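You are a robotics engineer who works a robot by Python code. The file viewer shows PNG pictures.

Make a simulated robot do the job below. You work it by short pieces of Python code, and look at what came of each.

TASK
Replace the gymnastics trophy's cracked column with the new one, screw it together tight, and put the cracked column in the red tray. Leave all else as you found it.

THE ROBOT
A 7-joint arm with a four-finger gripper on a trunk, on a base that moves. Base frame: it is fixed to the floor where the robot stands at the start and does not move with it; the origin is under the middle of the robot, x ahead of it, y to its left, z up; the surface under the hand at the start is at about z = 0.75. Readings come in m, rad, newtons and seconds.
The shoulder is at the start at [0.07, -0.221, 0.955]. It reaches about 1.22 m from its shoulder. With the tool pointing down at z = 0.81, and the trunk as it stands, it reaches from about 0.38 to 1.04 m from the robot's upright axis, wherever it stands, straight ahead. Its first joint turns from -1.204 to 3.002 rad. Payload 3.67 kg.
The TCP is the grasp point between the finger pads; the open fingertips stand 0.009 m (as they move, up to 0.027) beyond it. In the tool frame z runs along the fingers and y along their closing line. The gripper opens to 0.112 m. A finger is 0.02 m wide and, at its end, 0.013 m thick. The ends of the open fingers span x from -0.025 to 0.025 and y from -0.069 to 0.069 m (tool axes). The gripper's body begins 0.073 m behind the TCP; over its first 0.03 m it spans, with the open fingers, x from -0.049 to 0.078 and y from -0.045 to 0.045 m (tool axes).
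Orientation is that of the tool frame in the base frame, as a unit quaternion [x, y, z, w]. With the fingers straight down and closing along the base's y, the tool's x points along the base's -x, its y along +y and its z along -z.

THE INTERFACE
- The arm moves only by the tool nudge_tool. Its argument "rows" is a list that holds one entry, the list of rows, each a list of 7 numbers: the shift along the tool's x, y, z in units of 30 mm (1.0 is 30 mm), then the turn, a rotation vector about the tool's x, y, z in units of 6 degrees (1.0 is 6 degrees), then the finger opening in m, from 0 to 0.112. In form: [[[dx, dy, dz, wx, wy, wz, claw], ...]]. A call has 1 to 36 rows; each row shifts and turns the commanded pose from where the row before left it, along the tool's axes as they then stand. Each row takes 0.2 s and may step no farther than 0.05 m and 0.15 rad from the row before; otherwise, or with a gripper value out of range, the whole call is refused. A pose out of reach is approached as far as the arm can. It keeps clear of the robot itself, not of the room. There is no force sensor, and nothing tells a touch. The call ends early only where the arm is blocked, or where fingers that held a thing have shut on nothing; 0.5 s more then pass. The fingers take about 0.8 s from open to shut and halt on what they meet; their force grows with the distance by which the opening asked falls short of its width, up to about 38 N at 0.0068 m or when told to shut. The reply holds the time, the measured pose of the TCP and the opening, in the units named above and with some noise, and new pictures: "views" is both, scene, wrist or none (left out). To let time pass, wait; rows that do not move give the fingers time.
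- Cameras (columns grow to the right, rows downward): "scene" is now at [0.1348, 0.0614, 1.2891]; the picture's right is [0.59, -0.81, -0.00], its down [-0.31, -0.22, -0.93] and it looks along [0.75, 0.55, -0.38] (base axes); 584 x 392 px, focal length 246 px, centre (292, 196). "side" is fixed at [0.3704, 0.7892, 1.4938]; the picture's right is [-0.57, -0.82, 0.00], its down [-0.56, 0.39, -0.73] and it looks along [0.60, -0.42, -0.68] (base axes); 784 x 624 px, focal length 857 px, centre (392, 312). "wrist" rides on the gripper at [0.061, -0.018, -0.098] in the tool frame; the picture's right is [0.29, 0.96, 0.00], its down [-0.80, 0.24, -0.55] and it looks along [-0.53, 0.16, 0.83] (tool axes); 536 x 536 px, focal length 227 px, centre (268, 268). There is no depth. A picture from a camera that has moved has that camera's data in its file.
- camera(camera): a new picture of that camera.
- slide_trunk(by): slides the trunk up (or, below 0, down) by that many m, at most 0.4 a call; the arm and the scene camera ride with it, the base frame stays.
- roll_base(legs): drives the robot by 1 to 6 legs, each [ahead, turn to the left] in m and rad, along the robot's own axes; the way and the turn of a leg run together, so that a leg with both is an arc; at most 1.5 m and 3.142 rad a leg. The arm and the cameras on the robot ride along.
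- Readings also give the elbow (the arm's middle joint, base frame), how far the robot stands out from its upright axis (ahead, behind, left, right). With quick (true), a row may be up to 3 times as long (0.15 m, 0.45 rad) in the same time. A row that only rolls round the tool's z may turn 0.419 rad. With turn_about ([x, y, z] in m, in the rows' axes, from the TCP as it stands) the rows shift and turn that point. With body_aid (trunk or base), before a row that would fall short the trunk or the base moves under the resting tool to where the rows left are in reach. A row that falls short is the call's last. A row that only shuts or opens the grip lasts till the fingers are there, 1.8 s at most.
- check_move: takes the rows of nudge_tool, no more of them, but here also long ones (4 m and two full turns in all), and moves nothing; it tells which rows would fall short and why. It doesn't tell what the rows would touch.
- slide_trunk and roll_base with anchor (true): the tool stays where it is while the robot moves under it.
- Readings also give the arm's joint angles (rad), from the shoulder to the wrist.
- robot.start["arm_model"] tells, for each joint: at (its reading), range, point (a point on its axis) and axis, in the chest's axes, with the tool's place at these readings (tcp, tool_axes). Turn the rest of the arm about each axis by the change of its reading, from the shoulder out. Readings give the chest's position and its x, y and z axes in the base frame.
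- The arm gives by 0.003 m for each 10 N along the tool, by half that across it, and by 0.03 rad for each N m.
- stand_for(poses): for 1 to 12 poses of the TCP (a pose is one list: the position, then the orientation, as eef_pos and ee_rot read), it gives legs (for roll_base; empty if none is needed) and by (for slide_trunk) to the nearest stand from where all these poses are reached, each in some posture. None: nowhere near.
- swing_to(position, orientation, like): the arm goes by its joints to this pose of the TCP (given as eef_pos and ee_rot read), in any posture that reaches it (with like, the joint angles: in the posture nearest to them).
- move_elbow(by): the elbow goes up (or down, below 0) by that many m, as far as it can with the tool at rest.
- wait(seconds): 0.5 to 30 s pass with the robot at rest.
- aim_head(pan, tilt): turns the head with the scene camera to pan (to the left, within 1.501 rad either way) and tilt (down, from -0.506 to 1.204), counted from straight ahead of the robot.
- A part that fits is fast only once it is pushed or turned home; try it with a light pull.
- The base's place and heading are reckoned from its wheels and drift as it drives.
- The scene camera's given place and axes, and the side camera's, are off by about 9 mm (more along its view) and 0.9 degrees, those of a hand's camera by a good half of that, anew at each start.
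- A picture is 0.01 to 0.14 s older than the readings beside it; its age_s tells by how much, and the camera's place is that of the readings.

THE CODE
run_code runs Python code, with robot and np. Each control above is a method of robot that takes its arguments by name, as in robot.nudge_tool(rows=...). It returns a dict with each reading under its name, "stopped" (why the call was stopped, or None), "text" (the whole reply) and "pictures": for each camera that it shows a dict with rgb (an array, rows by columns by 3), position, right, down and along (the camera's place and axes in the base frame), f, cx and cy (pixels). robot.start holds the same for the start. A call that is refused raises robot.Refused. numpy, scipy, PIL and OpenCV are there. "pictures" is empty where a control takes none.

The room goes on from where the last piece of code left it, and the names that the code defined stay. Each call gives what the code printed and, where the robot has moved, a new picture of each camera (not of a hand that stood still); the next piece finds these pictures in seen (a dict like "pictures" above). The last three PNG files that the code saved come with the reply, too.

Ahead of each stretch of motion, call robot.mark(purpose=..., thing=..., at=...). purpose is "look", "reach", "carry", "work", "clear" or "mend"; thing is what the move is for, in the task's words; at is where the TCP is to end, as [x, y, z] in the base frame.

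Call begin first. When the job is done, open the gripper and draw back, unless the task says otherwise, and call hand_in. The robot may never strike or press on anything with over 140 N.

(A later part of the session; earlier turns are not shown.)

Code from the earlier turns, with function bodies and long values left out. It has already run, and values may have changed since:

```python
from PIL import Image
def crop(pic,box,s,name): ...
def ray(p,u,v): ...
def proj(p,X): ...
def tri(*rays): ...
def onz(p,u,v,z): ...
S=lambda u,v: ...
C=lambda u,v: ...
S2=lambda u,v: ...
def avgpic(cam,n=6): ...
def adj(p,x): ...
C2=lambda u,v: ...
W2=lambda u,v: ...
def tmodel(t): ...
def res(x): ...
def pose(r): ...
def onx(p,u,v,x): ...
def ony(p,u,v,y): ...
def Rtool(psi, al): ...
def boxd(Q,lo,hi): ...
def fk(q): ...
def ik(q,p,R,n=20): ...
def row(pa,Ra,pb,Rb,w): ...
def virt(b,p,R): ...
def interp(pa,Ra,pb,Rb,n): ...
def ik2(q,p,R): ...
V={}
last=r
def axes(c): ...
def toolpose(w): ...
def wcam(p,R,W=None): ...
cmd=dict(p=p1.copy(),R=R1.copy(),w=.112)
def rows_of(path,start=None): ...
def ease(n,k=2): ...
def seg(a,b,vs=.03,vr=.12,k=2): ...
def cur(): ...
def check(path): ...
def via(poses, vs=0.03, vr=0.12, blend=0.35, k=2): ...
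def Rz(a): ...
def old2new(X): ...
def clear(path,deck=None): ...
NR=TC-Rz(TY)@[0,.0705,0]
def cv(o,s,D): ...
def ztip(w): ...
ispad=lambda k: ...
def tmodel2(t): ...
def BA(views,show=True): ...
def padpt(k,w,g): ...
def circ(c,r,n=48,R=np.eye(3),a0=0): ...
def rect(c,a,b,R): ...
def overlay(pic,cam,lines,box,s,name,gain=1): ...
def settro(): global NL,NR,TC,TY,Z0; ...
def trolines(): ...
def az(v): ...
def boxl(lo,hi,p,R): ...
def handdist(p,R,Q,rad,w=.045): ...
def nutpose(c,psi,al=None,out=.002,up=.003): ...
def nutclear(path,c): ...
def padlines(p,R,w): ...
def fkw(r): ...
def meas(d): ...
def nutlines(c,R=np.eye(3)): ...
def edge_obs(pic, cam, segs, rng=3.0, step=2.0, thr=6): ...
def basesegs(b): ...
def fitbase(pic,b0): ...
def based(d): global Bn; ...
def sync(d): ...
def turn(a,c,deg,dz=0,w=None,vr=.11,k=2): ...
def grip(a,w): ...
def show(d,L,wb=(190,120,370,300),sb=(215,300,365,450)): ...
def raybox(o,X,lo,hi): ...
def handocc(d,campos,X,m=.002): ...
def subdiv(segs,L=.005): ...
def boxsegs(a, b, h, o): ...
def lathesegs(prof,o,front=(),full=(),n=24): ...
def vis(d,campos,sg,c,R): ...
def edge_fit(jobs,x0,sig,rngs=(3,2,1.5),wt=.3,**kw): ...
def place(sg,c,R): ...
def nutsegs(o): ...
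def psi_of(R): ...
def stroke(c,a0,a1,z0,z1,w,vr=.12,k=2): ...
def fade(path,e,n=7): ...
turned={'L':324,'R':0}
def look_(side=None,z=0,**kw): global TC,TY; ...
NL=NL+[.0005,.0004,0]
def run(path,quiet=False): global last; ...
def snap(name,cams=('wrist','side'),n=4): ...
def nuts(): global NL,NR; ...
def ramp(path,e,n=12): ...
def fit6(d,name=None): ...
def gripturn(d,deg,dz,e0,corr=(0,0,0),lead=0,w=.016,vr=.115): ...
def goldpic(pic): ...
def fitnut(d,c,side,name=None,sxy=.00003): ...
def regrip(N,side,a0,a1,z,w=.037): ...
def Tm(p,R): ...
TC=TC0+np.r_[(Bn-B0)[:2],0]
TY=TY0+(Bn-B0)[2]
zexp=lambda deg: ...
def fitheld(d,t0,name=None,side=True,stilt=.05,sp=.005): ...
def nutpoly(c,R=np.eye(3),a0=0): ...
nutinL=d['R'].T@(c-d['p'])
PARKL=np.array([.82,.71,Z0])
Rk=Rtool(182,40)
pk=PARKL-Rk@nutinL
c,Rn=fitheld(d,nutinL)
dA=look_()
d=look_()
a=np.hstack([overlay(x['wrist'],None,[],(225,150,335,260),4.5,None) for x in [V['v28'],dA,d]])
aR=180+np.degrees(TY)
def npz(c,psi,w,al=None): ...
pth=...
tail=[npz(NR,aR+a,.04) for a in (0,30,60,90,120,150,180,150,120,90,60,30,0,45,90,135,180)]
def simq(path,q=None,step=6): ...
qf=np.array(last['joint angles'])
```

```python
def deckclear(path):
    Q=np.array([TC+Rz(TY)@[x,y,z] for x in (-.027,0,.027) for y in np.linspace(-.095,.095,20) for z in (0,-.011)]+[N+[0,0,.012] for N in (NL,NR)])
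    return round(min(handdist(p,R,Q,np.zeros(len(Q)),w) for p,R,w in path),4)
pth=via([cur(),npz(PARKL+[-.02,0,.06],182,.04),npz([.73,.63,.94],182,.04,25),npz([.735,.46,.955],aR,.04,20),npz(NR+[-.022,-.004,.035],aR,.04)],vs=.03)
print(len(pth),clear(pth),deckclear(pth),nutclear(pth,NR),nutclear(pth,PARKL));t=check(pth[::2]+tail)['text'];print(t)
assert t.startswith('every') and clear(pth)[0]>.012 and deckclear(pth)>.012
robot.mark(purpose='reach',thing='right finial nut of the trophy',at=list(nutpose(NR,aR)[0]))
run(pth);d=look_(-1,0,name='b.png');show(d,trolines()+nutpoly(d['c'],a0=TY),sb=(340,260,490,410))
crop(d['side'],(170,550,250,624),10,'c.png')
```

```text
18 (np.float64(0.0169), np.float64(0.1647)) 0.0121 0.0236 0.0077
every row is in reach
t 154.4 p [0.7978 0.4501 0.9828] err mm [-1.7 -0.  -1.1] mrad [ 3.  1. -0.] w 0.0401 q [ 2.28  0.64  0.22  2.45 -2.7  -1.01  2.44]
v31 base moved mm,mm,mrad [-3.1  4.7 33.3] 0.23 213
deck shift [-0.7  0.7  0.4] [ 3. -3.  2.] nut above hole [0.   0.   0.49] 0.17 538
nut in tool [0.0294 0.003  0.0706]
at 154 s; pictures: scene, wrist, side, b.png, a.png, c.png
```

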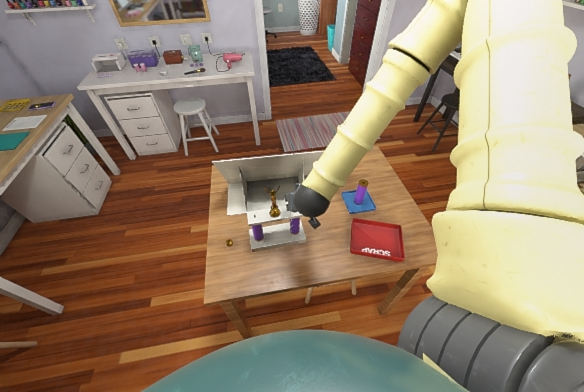

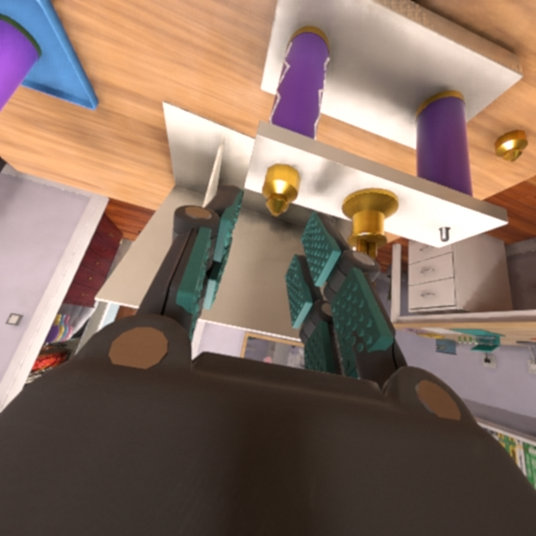

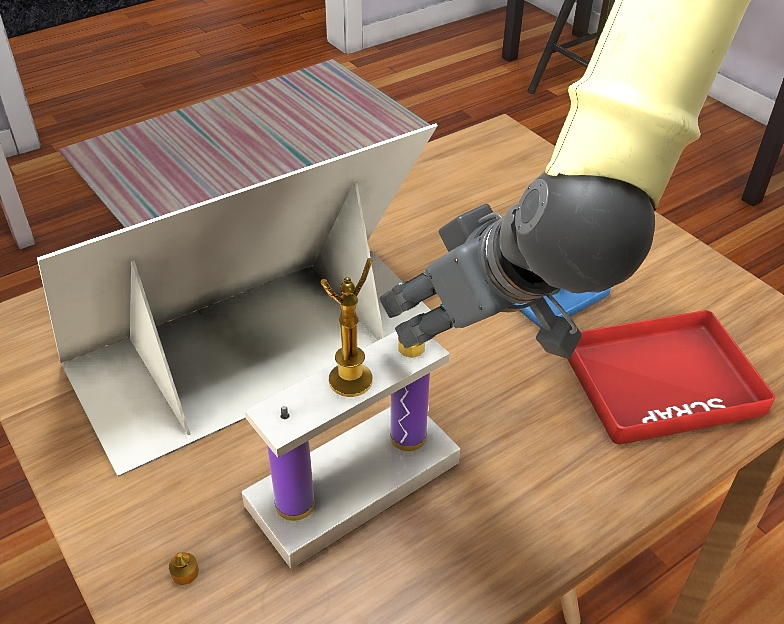

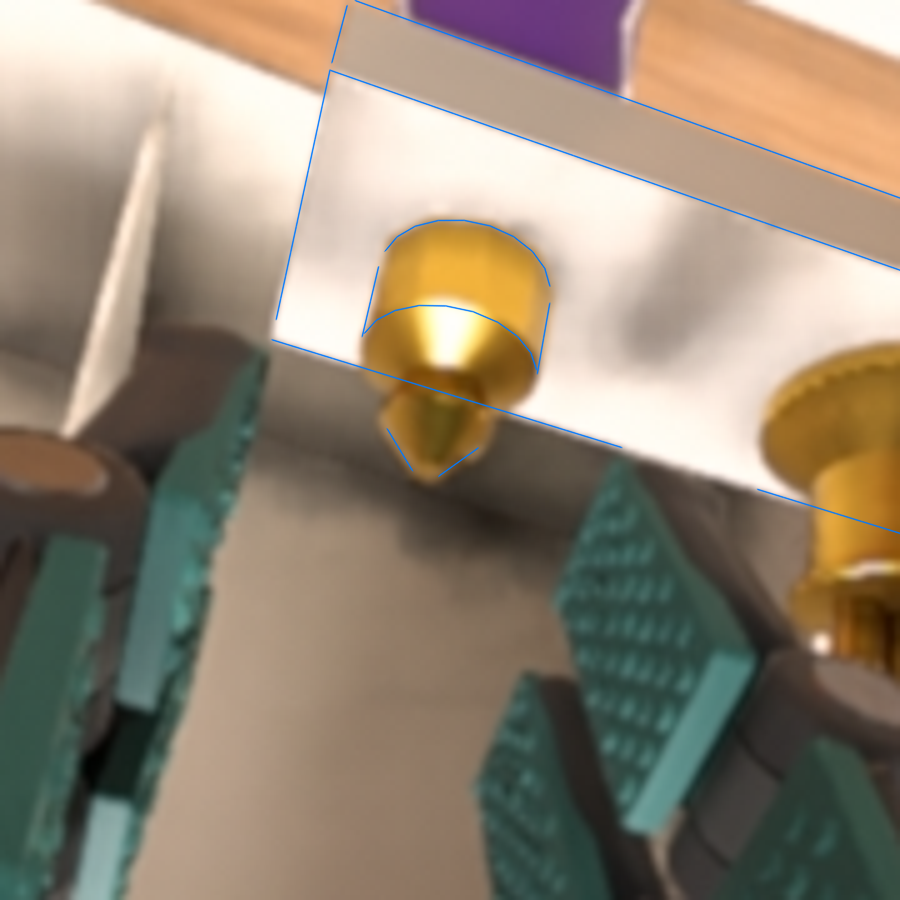

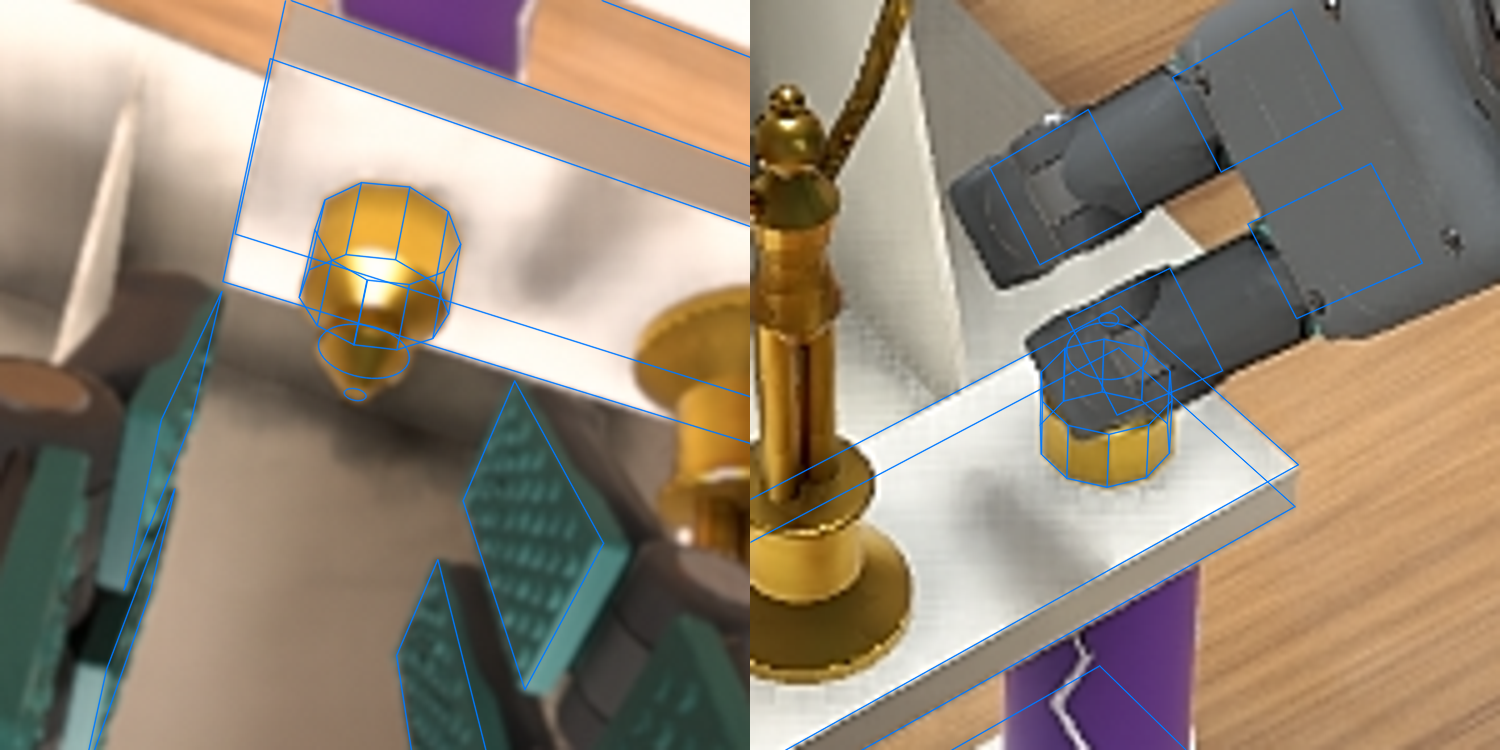

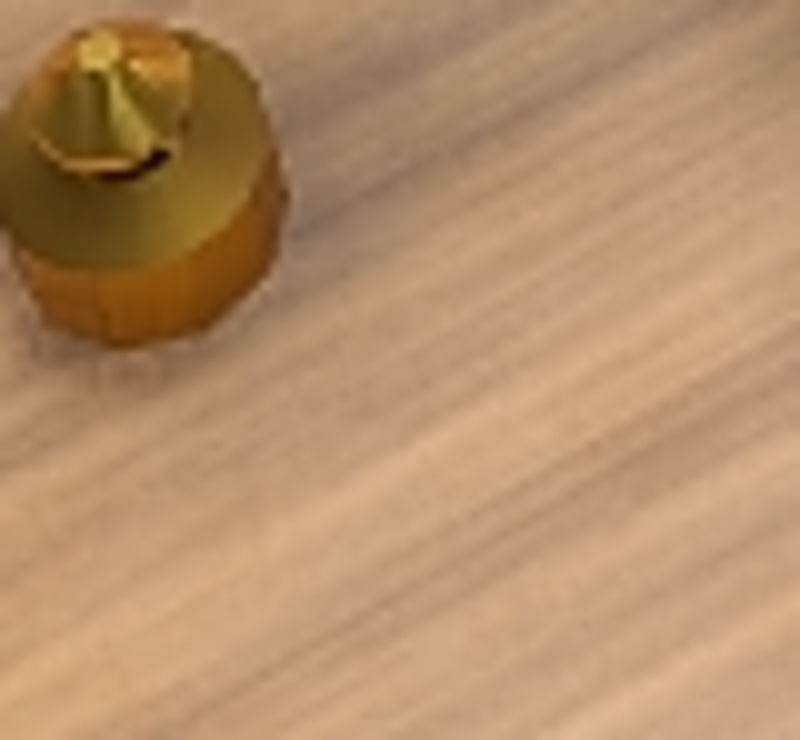

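```python
N=d['h'].copy();N[2]=NR[2]
pth=seg(cur(),npz(N+[0,0,-.0005],aR,.035),vs=.012,k=2);pth+=[pth[-1]];run(pth);d=look_(-1,0)
t=d['R'].T@(d['c']-d['p']);e0=d['R'][:,1]*t[1]
assert abs(t[1])<.003 and abs(t[0]-.0255)<.003 and abs(t[2]-.030)<.004
robot.mark(purpose='work',thing='right finial nut: unscrew it',at=list(nutpose(NR,aR+180)[0]))
gripturn(d,180,.0004,e0,(0,0,0),0,vr=.095);turned['R']+=180
d=look_(-1,zexp(turned['R']));fit6(d);show(d,trolines()+nutpoly(d['c'],a0=TY),sb=(340,260,490,410))
```

```text
t 156.2 p [0.8207 0.4562 0.9481] err mm [-0.2  1.8 -0.3] mrad [-6.  1. -0.] w 0.0367 q [ 2.19  0.63  0.24  2.37 -2.72 -1.    2.44]
v32 base moved mm,mm,mrad [-3.2  4.7 32.5] 0.23 211
deck shift [0.4 0.1 0.6] [ 3. -1.  3.] nut above hole [0.   0.   0.35] 0.12 551
nut in tool [ 0.0239 -0.0008  0.0296]
t 164.2 p [0.8231 0.4539 0.9483] err mm [ 0.3  0.4 -0.2] mrad [-1.  6. -6.] w 0.0259 q [ 2.05 -0.14 -0.41  1.71 -2.59  1.22 -0.28]
t 164.9 p [0.8234 0.4538 0.9486] err mm [0.6 0.2 0.1] mrad [-0. -2.  5.] w 0.0259 q [ 2.05 -0.17 -0.41  1.71 -2.64  1.2  -0.34]
v33 base moved mm,mm,mrad [-2.   3.8 46.7] 0.26 212
deck shift [-0.4  0.9  0.2] [ 2.  5. -2.] nut above hole [-0.   -0.    0.96] 0.21 631
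nut in tool [0.0248 0.     0.0296]
fit6 [-0.5 -0.1  0.2 -0.4  0.1 -3.2] 0.17 668
at 165 s; pictures: scene, wrist, side, a.png
```

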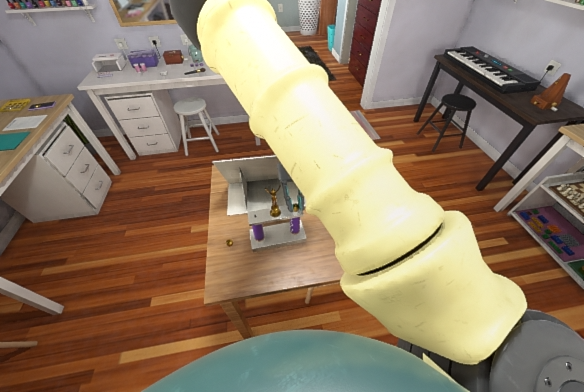

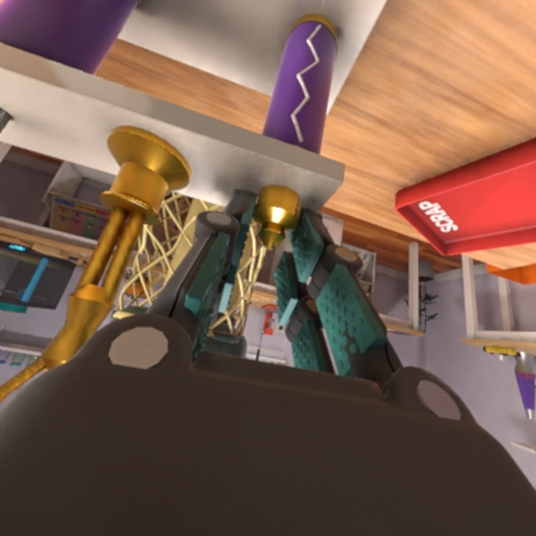

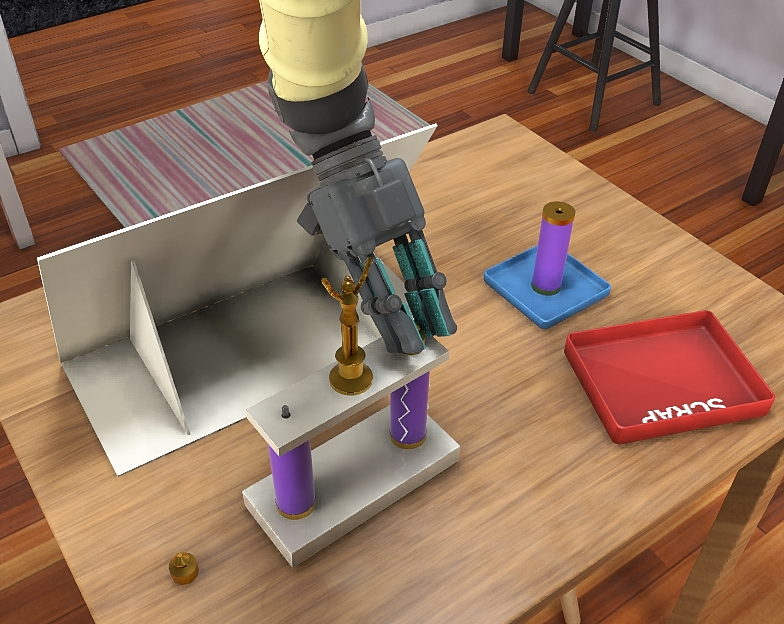

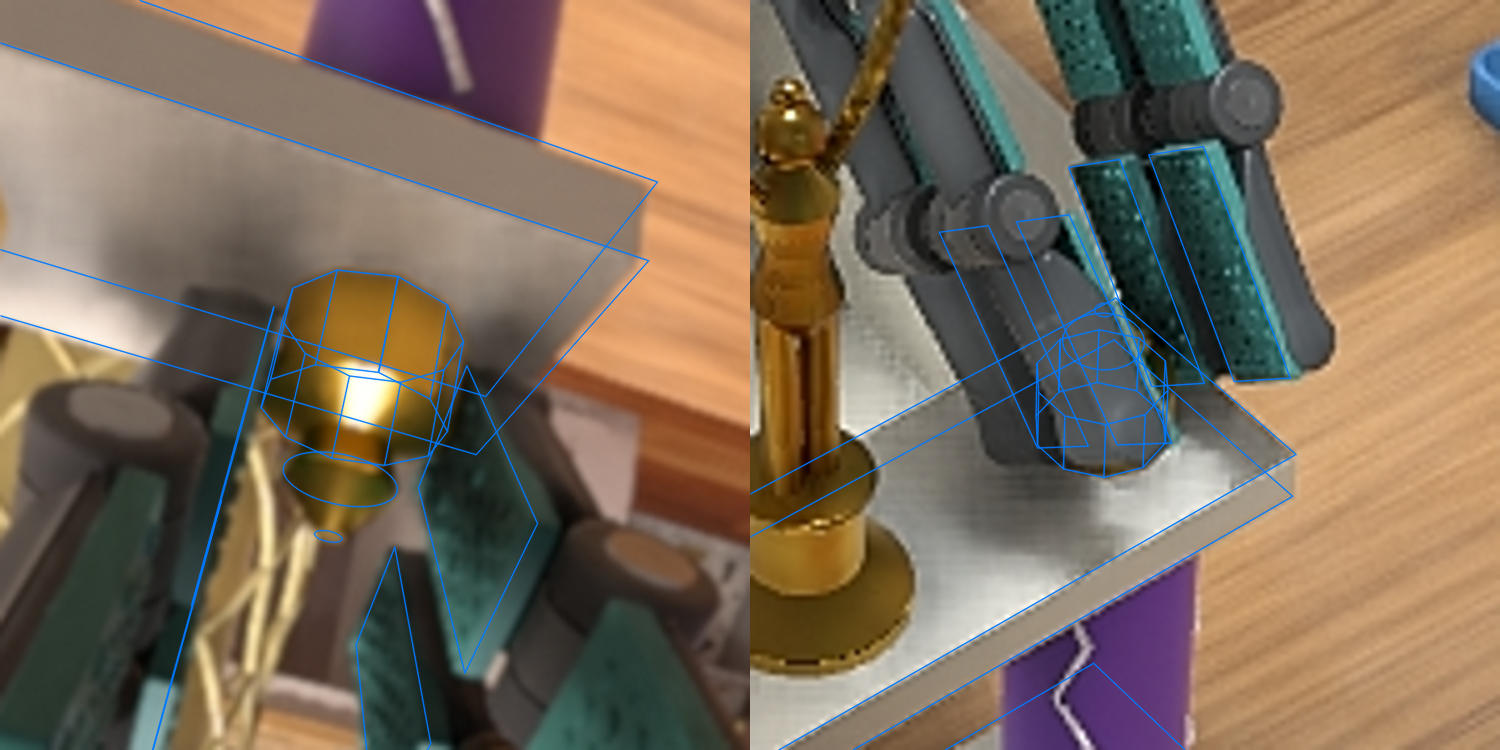

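```python
zexpR=lambda deg:.00052+deg/360*.00082
def cycR(lead=0,deg=180):
    global d
    nuts();d,e0=regrip(NR,-1,aR,aR+180,zexp(turned['R']))
    t=d['R'].T@(d['c']-d['p']);assert abs(t[1])<.003 and abs(t[0]-.0255)<.003 and abs(t[2]-.030)<.0045
    gripturn(d,deg,.0004*deg/180,e0,(0,0,0),lead);turned['R']+=deg
    d=look_(-1,zexpR(turned['R']));dev=d['z']-zexpR(turned['R']);print(turned,'dev',dev*1e3);return dev
for it in range(3):
    dev=cycR()
    if abs(dev)>.0005: break
show(d,trolines()+nutpoly(d['c'],a0=TY),sb=(340,260,490,410))
```

```text
t 171.0 p [0.824  0.4536 0.9487] err mm [ 0.4  0.6 -0.3] mrad [ 9. -1. -2.] w 0.0367 q [ 2.22 -0.07 -0.15  2.37  0.02  0.82  0.28]
v34 base moved mm,mm,mrad [-2.   3.8 44.8] 0.27 215
deck shift [0.1 0.2 0.6] [ 4. -2.  3.] nut above hole [0.  0.  0.6] 0.15 555
nut in tool [0.0252 0.     0.0294]
t 178.2 p [0.8226 0.4529 0.9487] err mm [-0.9 -0.4 -0.7] mrad [-1. -2.  2.] w 0.0261 q [ 2.05 -0.15 -0.38  1.71 -2.67  1.19 -0.3 ]
v35 base moved mm,mm,mrad [-1.9  2.9 42.6] 0.22 210
deck shift [-0.8  0.3  0.2] [ 3.  5. -1.] nut above hole [-0.  -0.   1.4] 0.19 624
nut in tool [ 0.0247 -0.0002  0.029 ]
{'L': 1584, 'R': 360} dev 0.06151928560394707
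t 184.3 p [0.8241 0.453  0.9494] err mm [0.7 0.9 0. ] mrad [ 1. -3.  1.] w 0.0368 q [ 2.23 -0.05 -0.14  2.37  0.04  0.82  0.23]
v36 base moved mm,mm,mrad [-1.9  3.  40.7] 0.25 215
deck shift [0.3 0.1 0.6] [ 3. -2.  4.] nut above hole [ 0.   -0.    0.85] 0.16 553
nut in tool [ 0.0259 -0.0002  0.0291]
t 191.4 p [0.8215 0.4521 0.9495] err mm [-1.3  0.  -0.5] mrad [-3.  4. -7.] w 0.026 q [ 2.05 -0.15 -0.39  1.71 -2.66  1.2  -0.3 ]
v37 base moved mm,mm,mrad [-2.1  2.2 44.6] 0.23 209
deck shift [-1.1  0.8  0.3] [ 3.  4. -1.] nut above hole [-0.   -0.    1.84] 0.21 630
nut in tool [ 0.0257 -0.0001  0.0283]
{'L': 1584, 'R': 540} dev 0.08691563119725583
t 197.5 p [0.8247 0.4519 0.9497] err mm [ 1.3  0.5 -0.1] mrad [ 1. -5.  5.] w 0.0368 q [ 2.23 -0.07 -0.15  2.37  0.02  0.82  0.26]
v38 base moved mm,mm,mrad [-2.1  2.3 42.6] 0.24 213
deck shift [0.5 0.2 0.7] [ 4. -3.  4.] nut above hole [ 0.   -0.    1.31] 0.15 540
nut in tool [ 0.0263 -0.0001  0.029 ]
t 204.7 p [0.8226 0.4508 0.9491] err mm [-0.1 -0.6 -1.6] mrad [-3.  7. -2.] w 0.0261 q [ 2.04 -0.16 -0.4   1.7  -2.65  1.22 -0.32]
v39 base moved mm,mm,mrad [-1.4  1.6 56. ] 0.23 206
deck shift [-0.6  0.3  0.1] [ 1.  5. -4.] nut above hole [-0.    0.    2.28] 0.22 639
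nut in tool [ 0.0259 -0.0002  0.0276]
{'L': 1584, 'R': 720} dev 0.12356177926891665
at 205 s; pictures: scene, wrist, side, a.png
```

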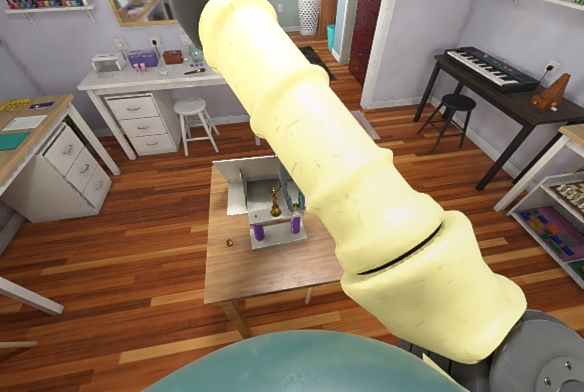

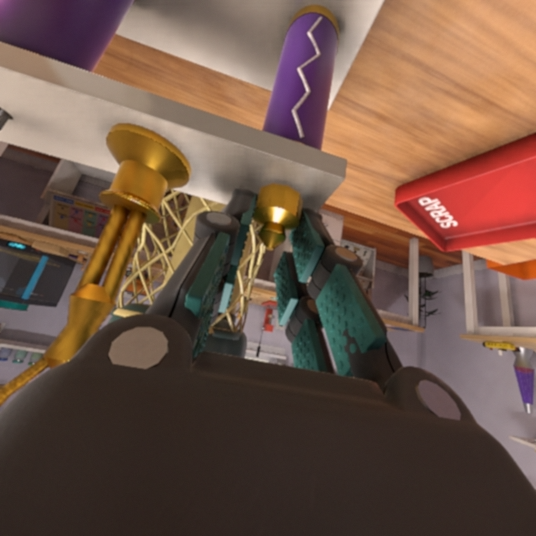

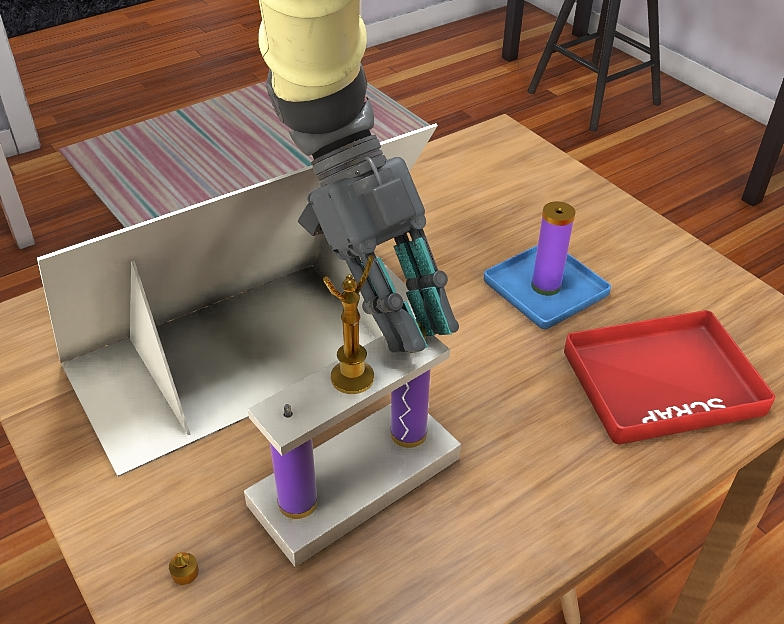

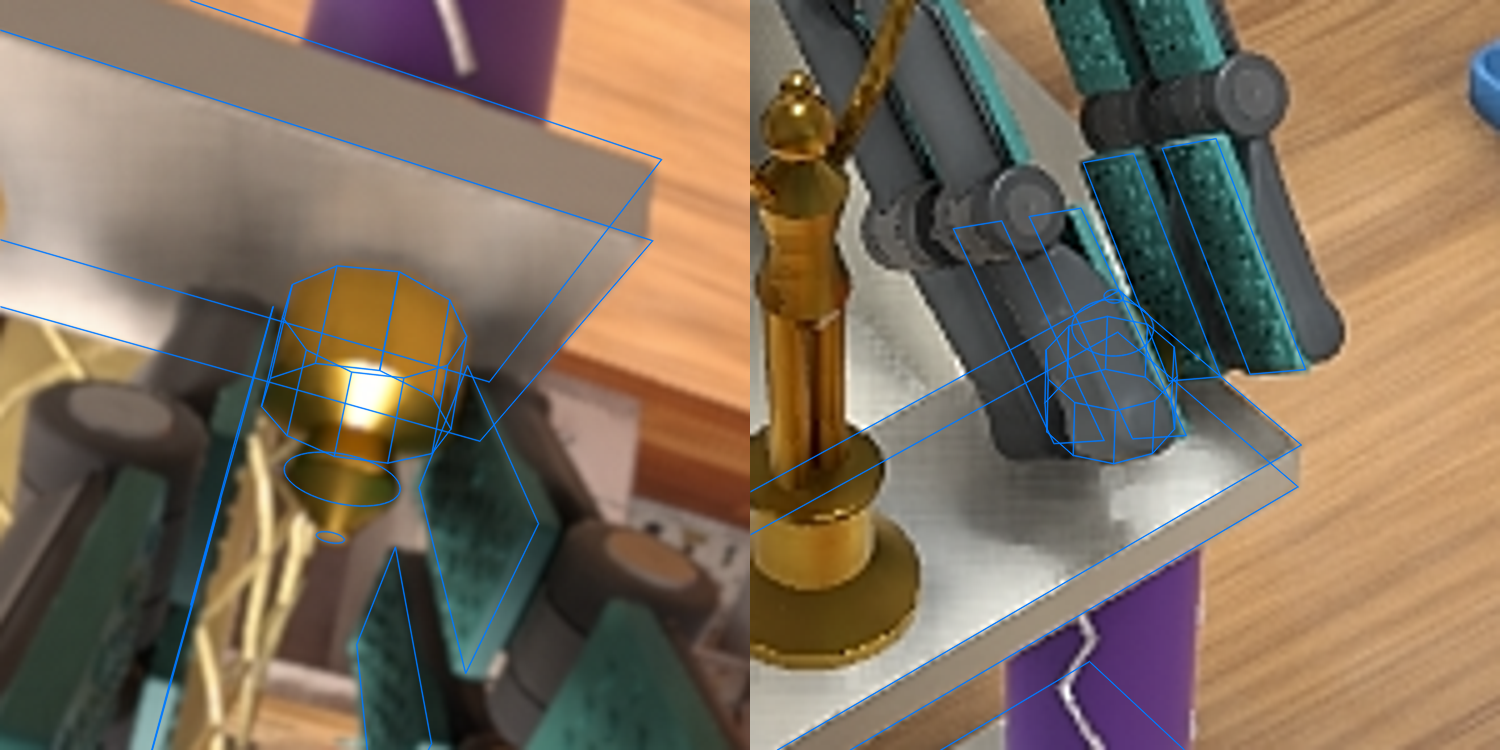

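```python
zexpR=lambda deg:.00053+deg/360*.00087
for it in range(4):
    dev=cycR(lead=[0,0,.0005,.002][it],deg=[180,180,180,190][it])
    if abs(dev)>.0005: break
fit6(d);show(d,trolines()+nutpoly(d['c'],a0=TY),sb=(340,260,490,410))
```

```text
t 210.8 p [0.8265 0.4523 0.9492] err mm [ 1.6  1.4 -1. ] mrad [ 3. -3. -0.] w 0.0369 q [ 2.22 -0.08 -0.16  2.37  0.02  0.82  0.28]
v40 base moved mm,mm,mrad [-1.4  1.8 54.7] 0.26 214
deck shift [-0.   0.6  0.6] [ 4. -1.  2.] nut above hole [-0.   0.   1.6] 0.17 538
nut in tool [ 0.0258 -0.0003  0.028 ]
t 217.9 p [0.8238 0.4513 0.9511] err mm [ 0.5 -0.1  1.4] mrad [-4.  0. -2.] w 0.026 q [ 2.06 -0.14 -0.38  1.71 -2.68  1.2  -0.29]
v41 base moved mm,mm,mrad [-1.5  1.7 55.5] 0.25 212
deck shift [-0.2  0.1  0.2] [ 2.  4. -2.] nut above hole [-0.    0.    2.77] 0.19 639
nut in tool [ 0.0257 -0.0002  0.0292]
{'L': 1584, 'R': 900} dev 0.06091977583029453
t 223.9 p [0.8222 0.4524 0.9501] err mm [-2.5  1.4 -0.5] mrad [ 7.  6. -1.] w 0.0367 q [ 2.23 -0.08 -0.16  2.37  0.02  0.81  0.28]
v42 base moved mm,mm,mrad [-1.5  1.8 54. ] 0.25 216
deck shift [-0.3  0.1  0.9] [ 5. -2.  4.] nut above hole [-0.    0.    2.23] 0.15 540
nut in tool [ 0.0228 -0.0011  0.0309]
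t 230.8 p [0.8269 0.4499 0.9496] err mm [ 0.2 -1.6 -1.4] mrad [-1.  3.  2.] w 0.026 q [ 2.04 -0.17 -0.42  1.7  -2.64  1.21 -0.33]
v43 base moved mm,mm,mrad [-2.  -0.4 74.7] 0.23 204
deck shift [-0.6  0.3  0.1] [3. 6. 0.] nut above hole [-0.   -0.    3.19] 0.2 631
nut in tool [ 0.0222 -0.0002  0.0302]
{'L': 1584, 'R': 1080} dev 0.04683542157216504
t 236.8 p [0.8264 0.4489 0.9513] err mm [ 0.9 -0.1  0.2] mrad [ 4. -4. -2.] w 0.0368 q [ 2.22 -0.08 -0.17  2.37  0.01  0.81  0.3 ]
v44 base moved mm,mm,mrad [-2.1 -0.4 73.3] 0.27 213
deck shift [-0.1 -0.8  0.5] [ 3. -2.  2.] nut above hole [-0.    0.    2.55] 0.16 544
nut in tool [ 0.0261 -0.0001  0.0289]
t 244.2 p [0.8241 0.4484 0.9523] err mm [-0.2  0.3  0.3] mrad [-5.  6.  4.] w 0.0256 q [ 2.05 -0.15 -0.39  1.7  -2.67  1.21 -0.3 ]
v45 base moved mm,mm,mrad [-2.1 -0.3 75.4] 0.24 211
deck shift [-0.7 -0.4  0.7] [ 2.  7. -4.] nut above hole [0.   0.   3.64] 0.22 661
nut in tool [ 0.0261 -0.0001  0.0288]
{'L': 1584, 'R': 1260} dev 0.06954113342405067
t 250.4 p [0.8269 0.4491 0.9505] err mm [ 1.4 -0.  -0.9] mrad [-2. -3. -6.] w 0.0365 q [ 2.23 -0.06 -0.15  2.37  0.04  0.81  0.24]
v46 base moved mm,mm,mrad [-2.1 -0.4 73.3] 0.27 214
deck shift [-0.4  0.1  0.7] [ 4. -1.  3.] nut above hole [-0.   -0.    3.03] 0.17 546
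nut in tool [0.026  0.0005 0.0276]
t 257.8 p [0.8225 0.4493 0.9519] err mm [-0.7  0.9 -1.3] mrad [-5.  1.  3.] w 0.0255 q [ 2.05 -0.2  -0.4   1.71 -2.73  1.18 -0.41]
v47 base moved mm,mm,mrad [-2.  -0.4 74.7] 0.24 208
deck shift [-1.1  0.3  0.3] [ 0.  5. -2.] nut above hole [-0.    0.    3.99] 0.22 672
nut in tool [ 0.0265 -0.0001  0.0279]
{'L': 1584, 'R': 1450} dev -0.048683469016203365
fit6 [-0.5 -0.   0.1 -0.8  0.4 -3.4] 0.17 665
at 258 s; pictures: scene, wrist, side, a.png
```

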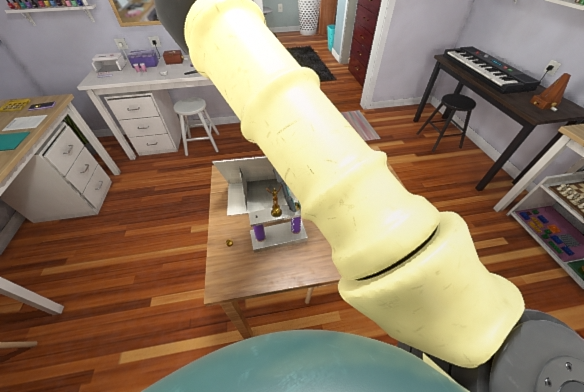

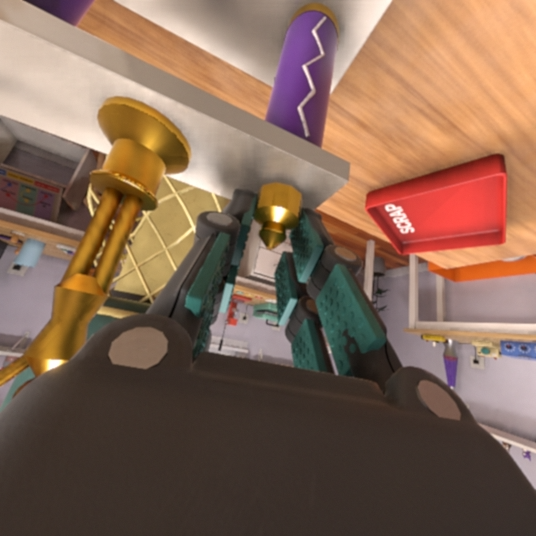

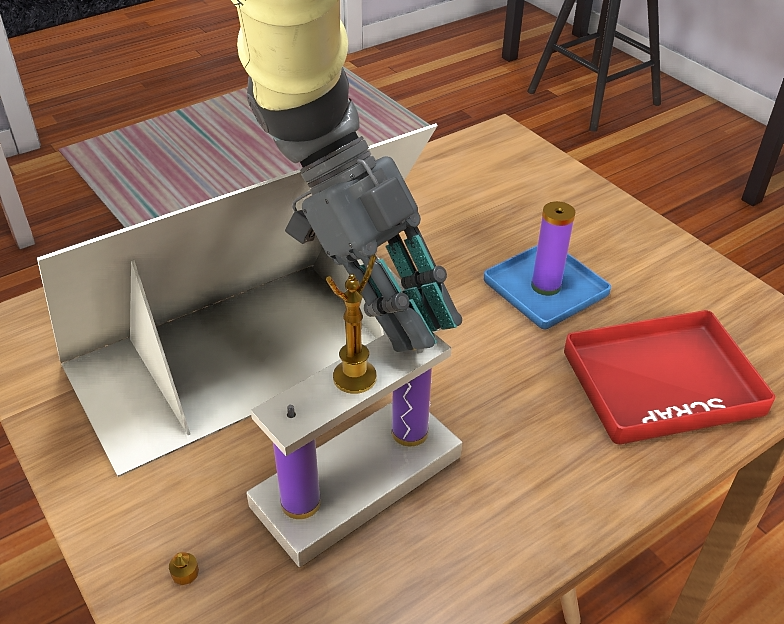

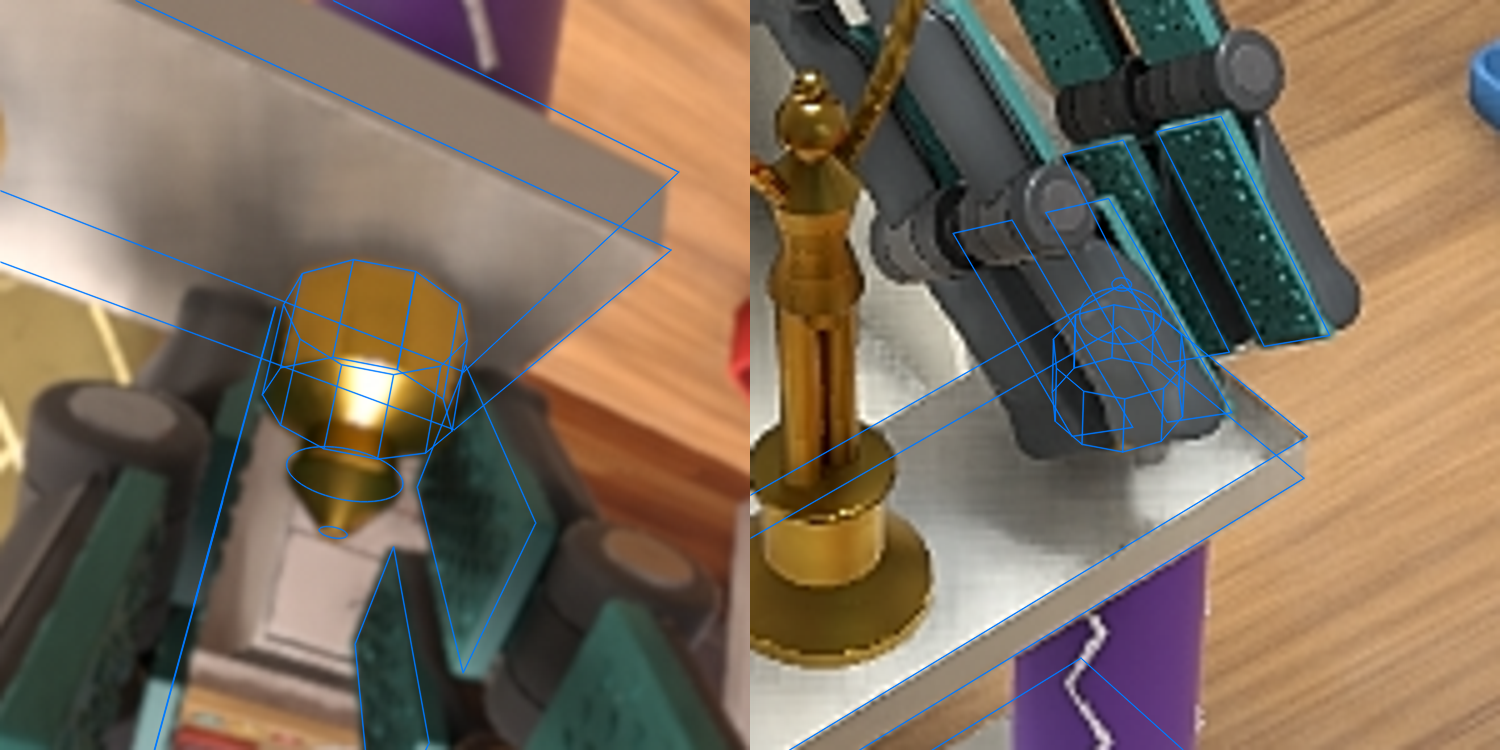

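```python
robot.mark(purpose='work',thing='right finial nut: lift it off',at=list(cmd['p']+[0,0,.003]))
pth=seg(cur(),(cmd['p']+[0,0,.003],cmd['R'],.016),vs=.0016,k=0);run(pth+[pth[-1]])
d=look_(-1,.005);fit6(d)
a=np.hstack([overlay(V[v]['wrist'],None,[],(225,130,365,260),5,None) for v in ['v47','v48']]);Image.fromarray(a).save('a.png')
```

```text
t 258.5 p [0.8228 0.4499 0.9521] err mm [ 0.2  1.3 -2.7] mrad [ 2. -1. -1.] w 0.0255 q [ 2.05 -0.2  -0.4   1.71 -2.72  1.18 -0.41]
v48 base moved mm,mm,mrad [-1.9 -0.5 75.6] 0.18 203
deck shift [-1.1  0.9  0.3] [-2.  5. -4.] nut above hole [-0.    0.    4.06] 0.2 673
nut in tool [0.0265 0.0001 0.0281]
fit6 [-0.6  0.1  0.2 -4.   0.4 -4.5] 0.17 657
at 259 s; pictures: scene, wrist, side, a.png
```

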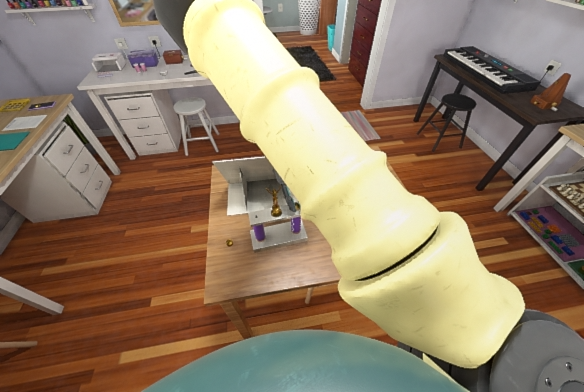

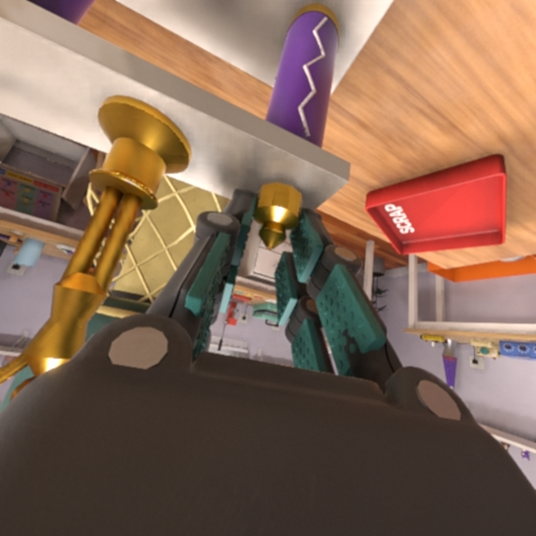

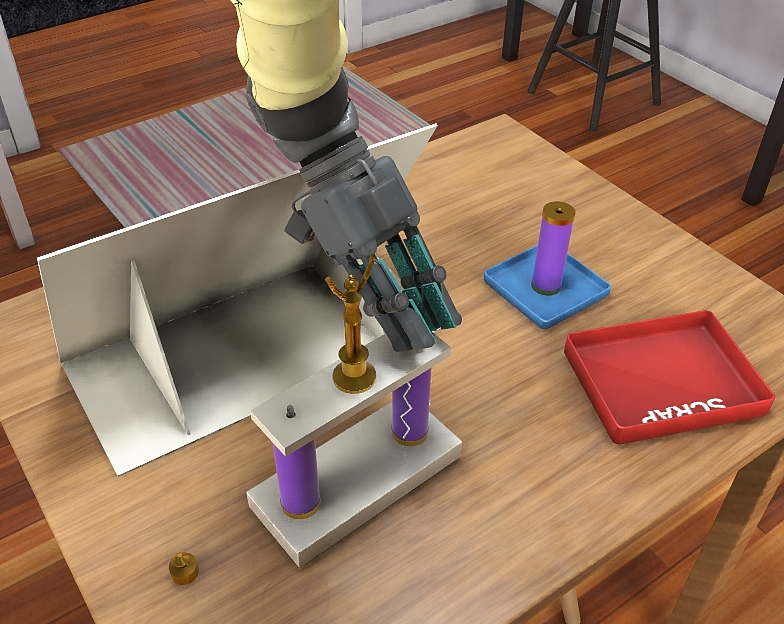

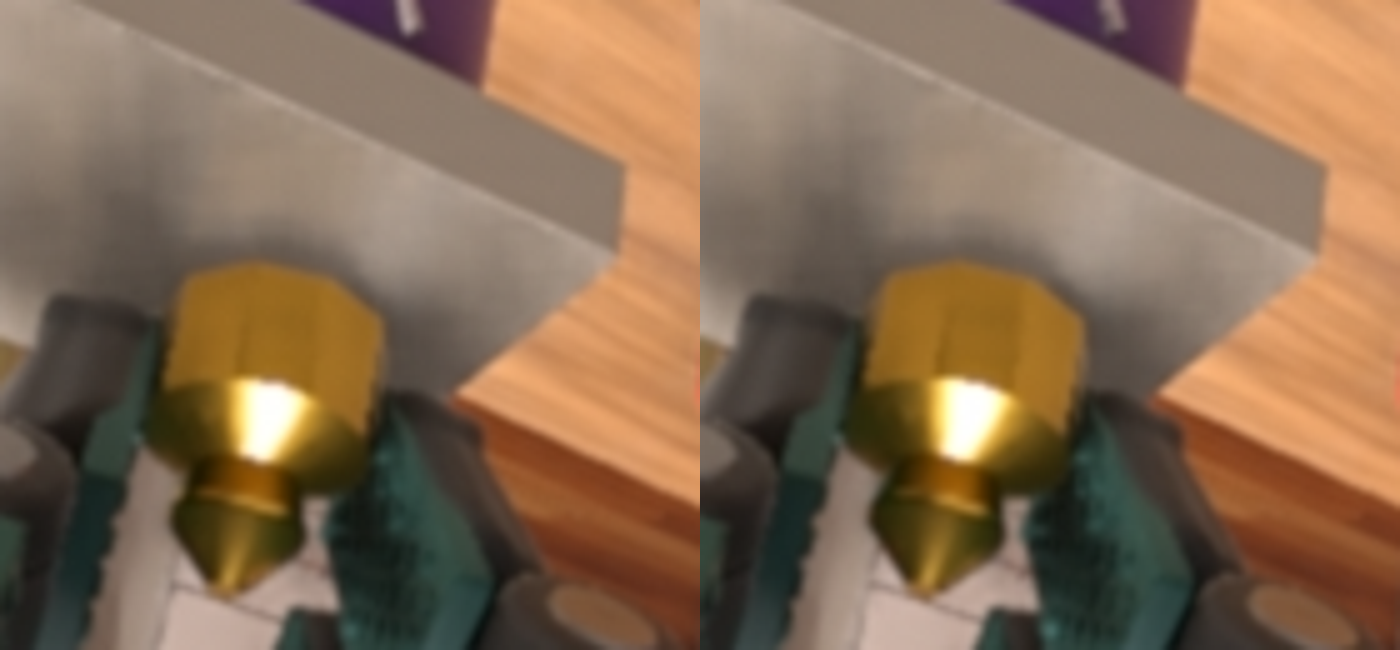

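```python
robot.mark(purpose='work',thing='right finial nut: unscrew it',at=list(nutpose(NR,aR+180)[0]))
nuts();a1=psi_of(cmd['R'])+360;aR=186
d,e0=regrip(NR,-1,aR,a1,.0028)
t=d['R'].T@(d['c']-d['p']);assert abs(t[1])<.003 and abs(t[0]-.0255)<.003 and abs(t[2]-.030)<.0045
gripturn(d,175,.0004,e0,(0,0,0),.002);turned['R']+=175
d=look_(-1,.0055);fit6(d);show(d,trolines()+nutpoly(d['c'],a0=TY),sb=(340,260,490,410))
```

```text
t 264.7 p [0.8262 0.4493 0.9551] err mm [0.5 0.4 3.9] mrad [ 6. -2. -1.] w 0.0374 q [ 2.23 -0.07 -0.17  2.37 -0.04  0.82  0.28]
v49 base moved mm,mm,mrad [-2.1 -0.4 73.1] 0.28 214
deck shift [-0.3 -0.1  0.8] [ 3. -1.  4.] nut above hole [-0.    0.    3.34] 0.15 573
nut in tool [0.0283 0.0001 0.0311]
t 271.7 p [0.8242 0.4494 0.9564] err mm [ 0.5  0.4 -1.3] mrad [ 3.  4. -1.] w 0.0259 q [ 2.05 -0.16 -0.42  1.72 -2.62  1.23 -0.31]
v50 base moved mm,mm,mrad [-2.1 -0.4 74.5] 0.24 208
deck shift [0.1 0.3 0.1] [ 1.  6. -3.] nut above hole [ 0.   -0.    5.39] 0.19 660
nut in tool [ 0.028  -0.0003  0.0305]
fit6 [-0.5 -0.   0.1 -0.2  0.8 -2.9] 0.17 661
at 272 s; pictures: scene, wrist, side, a.png
```

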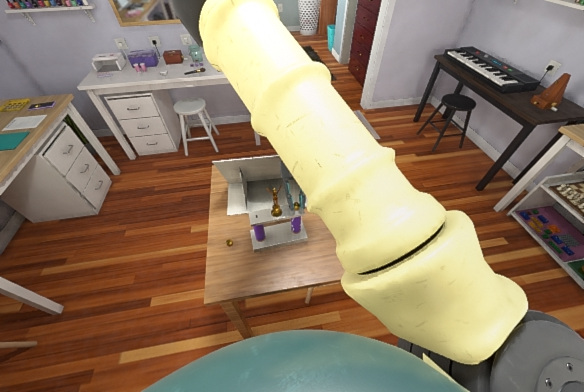

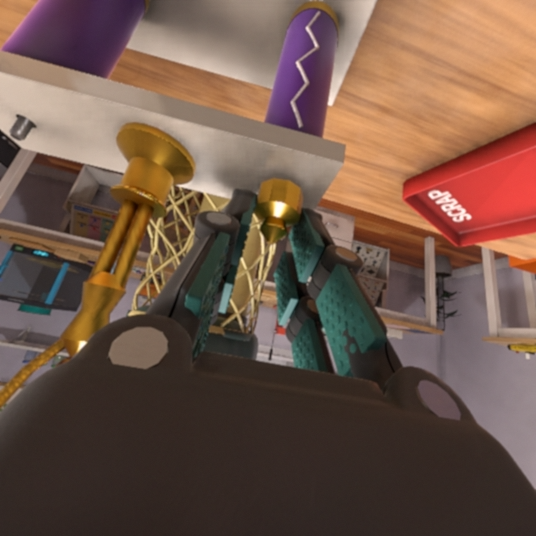

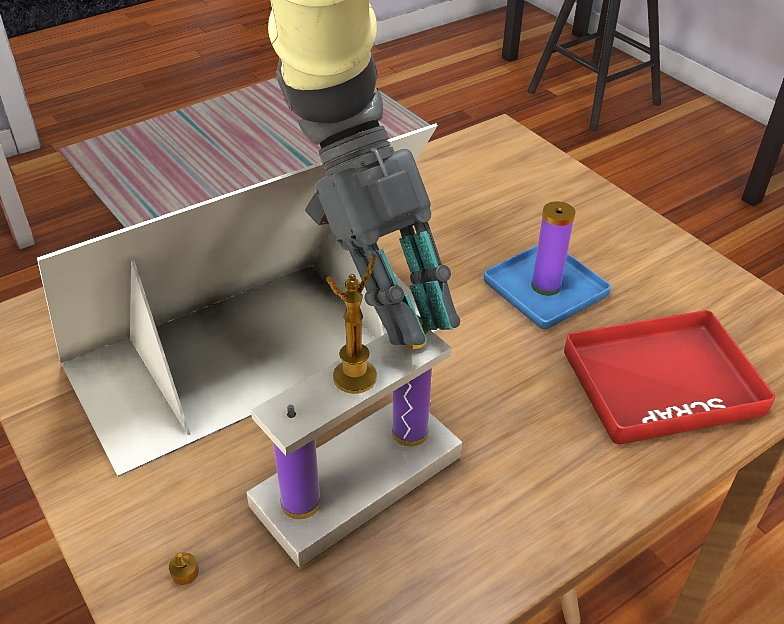

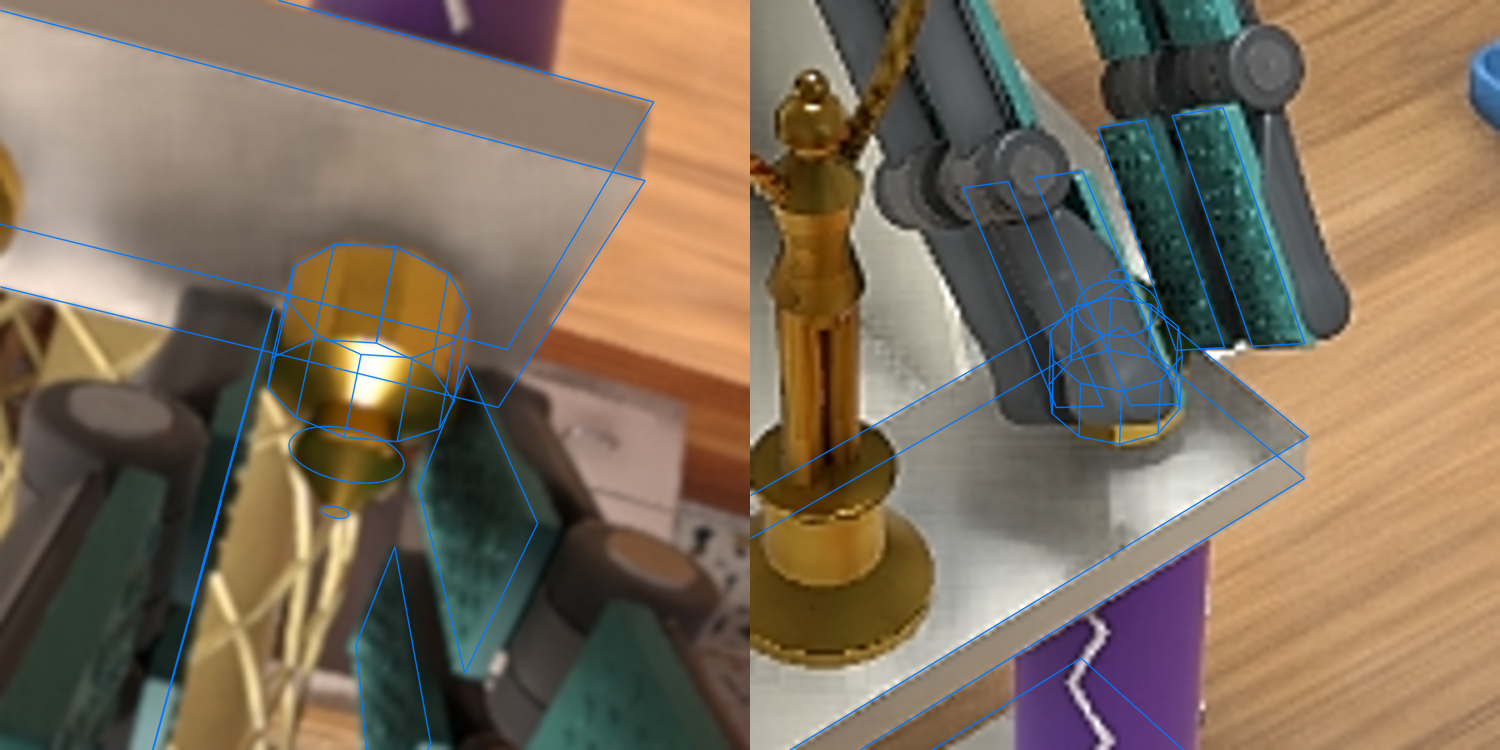

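```python
PARKR=np.array([.83,.32,Z0]);offR=dict(p=d['p'].copy(),R=d['R'].copy(),c=d['c'].copy(),h=d['h'].copy());nutinR=d['R'].T@(d['c']-d['p'])
robot.mark(purpose='carry',thing='right finial nut, to the table',at=list(nutpose(PARKR,276)[0]))
def rel(v,vs,k=0,w=None,hold=0):
    pth=seg(cur(),(cmd['p']+np.array(v),cmd['R'],cmd['w'] if w is None else w),vs=vs,k=k);return pth+[pth[-1]]*hold
run(rel([0,0,.006],.0015));d=look_(-1,.011);fit6(d);c,Rn=fitheld(d,nutinR,sp=.001)
a=np.hstack([overlay(V[v]['wrist'],None,[],(225,130,365,260),5,None) for v in ['v50','v51']]);Image.fromarray(a).save('a.png')
```

```text
t 273.0 p [0.8225 0.4496 0.9632] err mm [-1.7  0.6  1.2] mrad [-2. -1. -3.] w 0.0259 q [ 2.06 -0.16 -0.42  1.72 -2.62  1.23 -0.31]
v51 base moved mm,mm,mrad [-2.1 -0.5 74.2] 0.24 206
deck shift [-0.2  0.3  0.8] [ 3.  6. -4.] nut above hole [-0.    0.   12.79] 0.19 679
nut in tool [ 0.0285 -0.0003  0.029 ]
fit6 [-0.5 -0.   0.1 -0.2  0.9 -2.6] 0.18 665
nut in tool [ 0.0279 -0.0003  0.0303] tilt [0.01  0.029] corner out,up mm -0.1 4.4 0.25 102 1
at 273 s; pictures: scene, wrist, side, a.png
```

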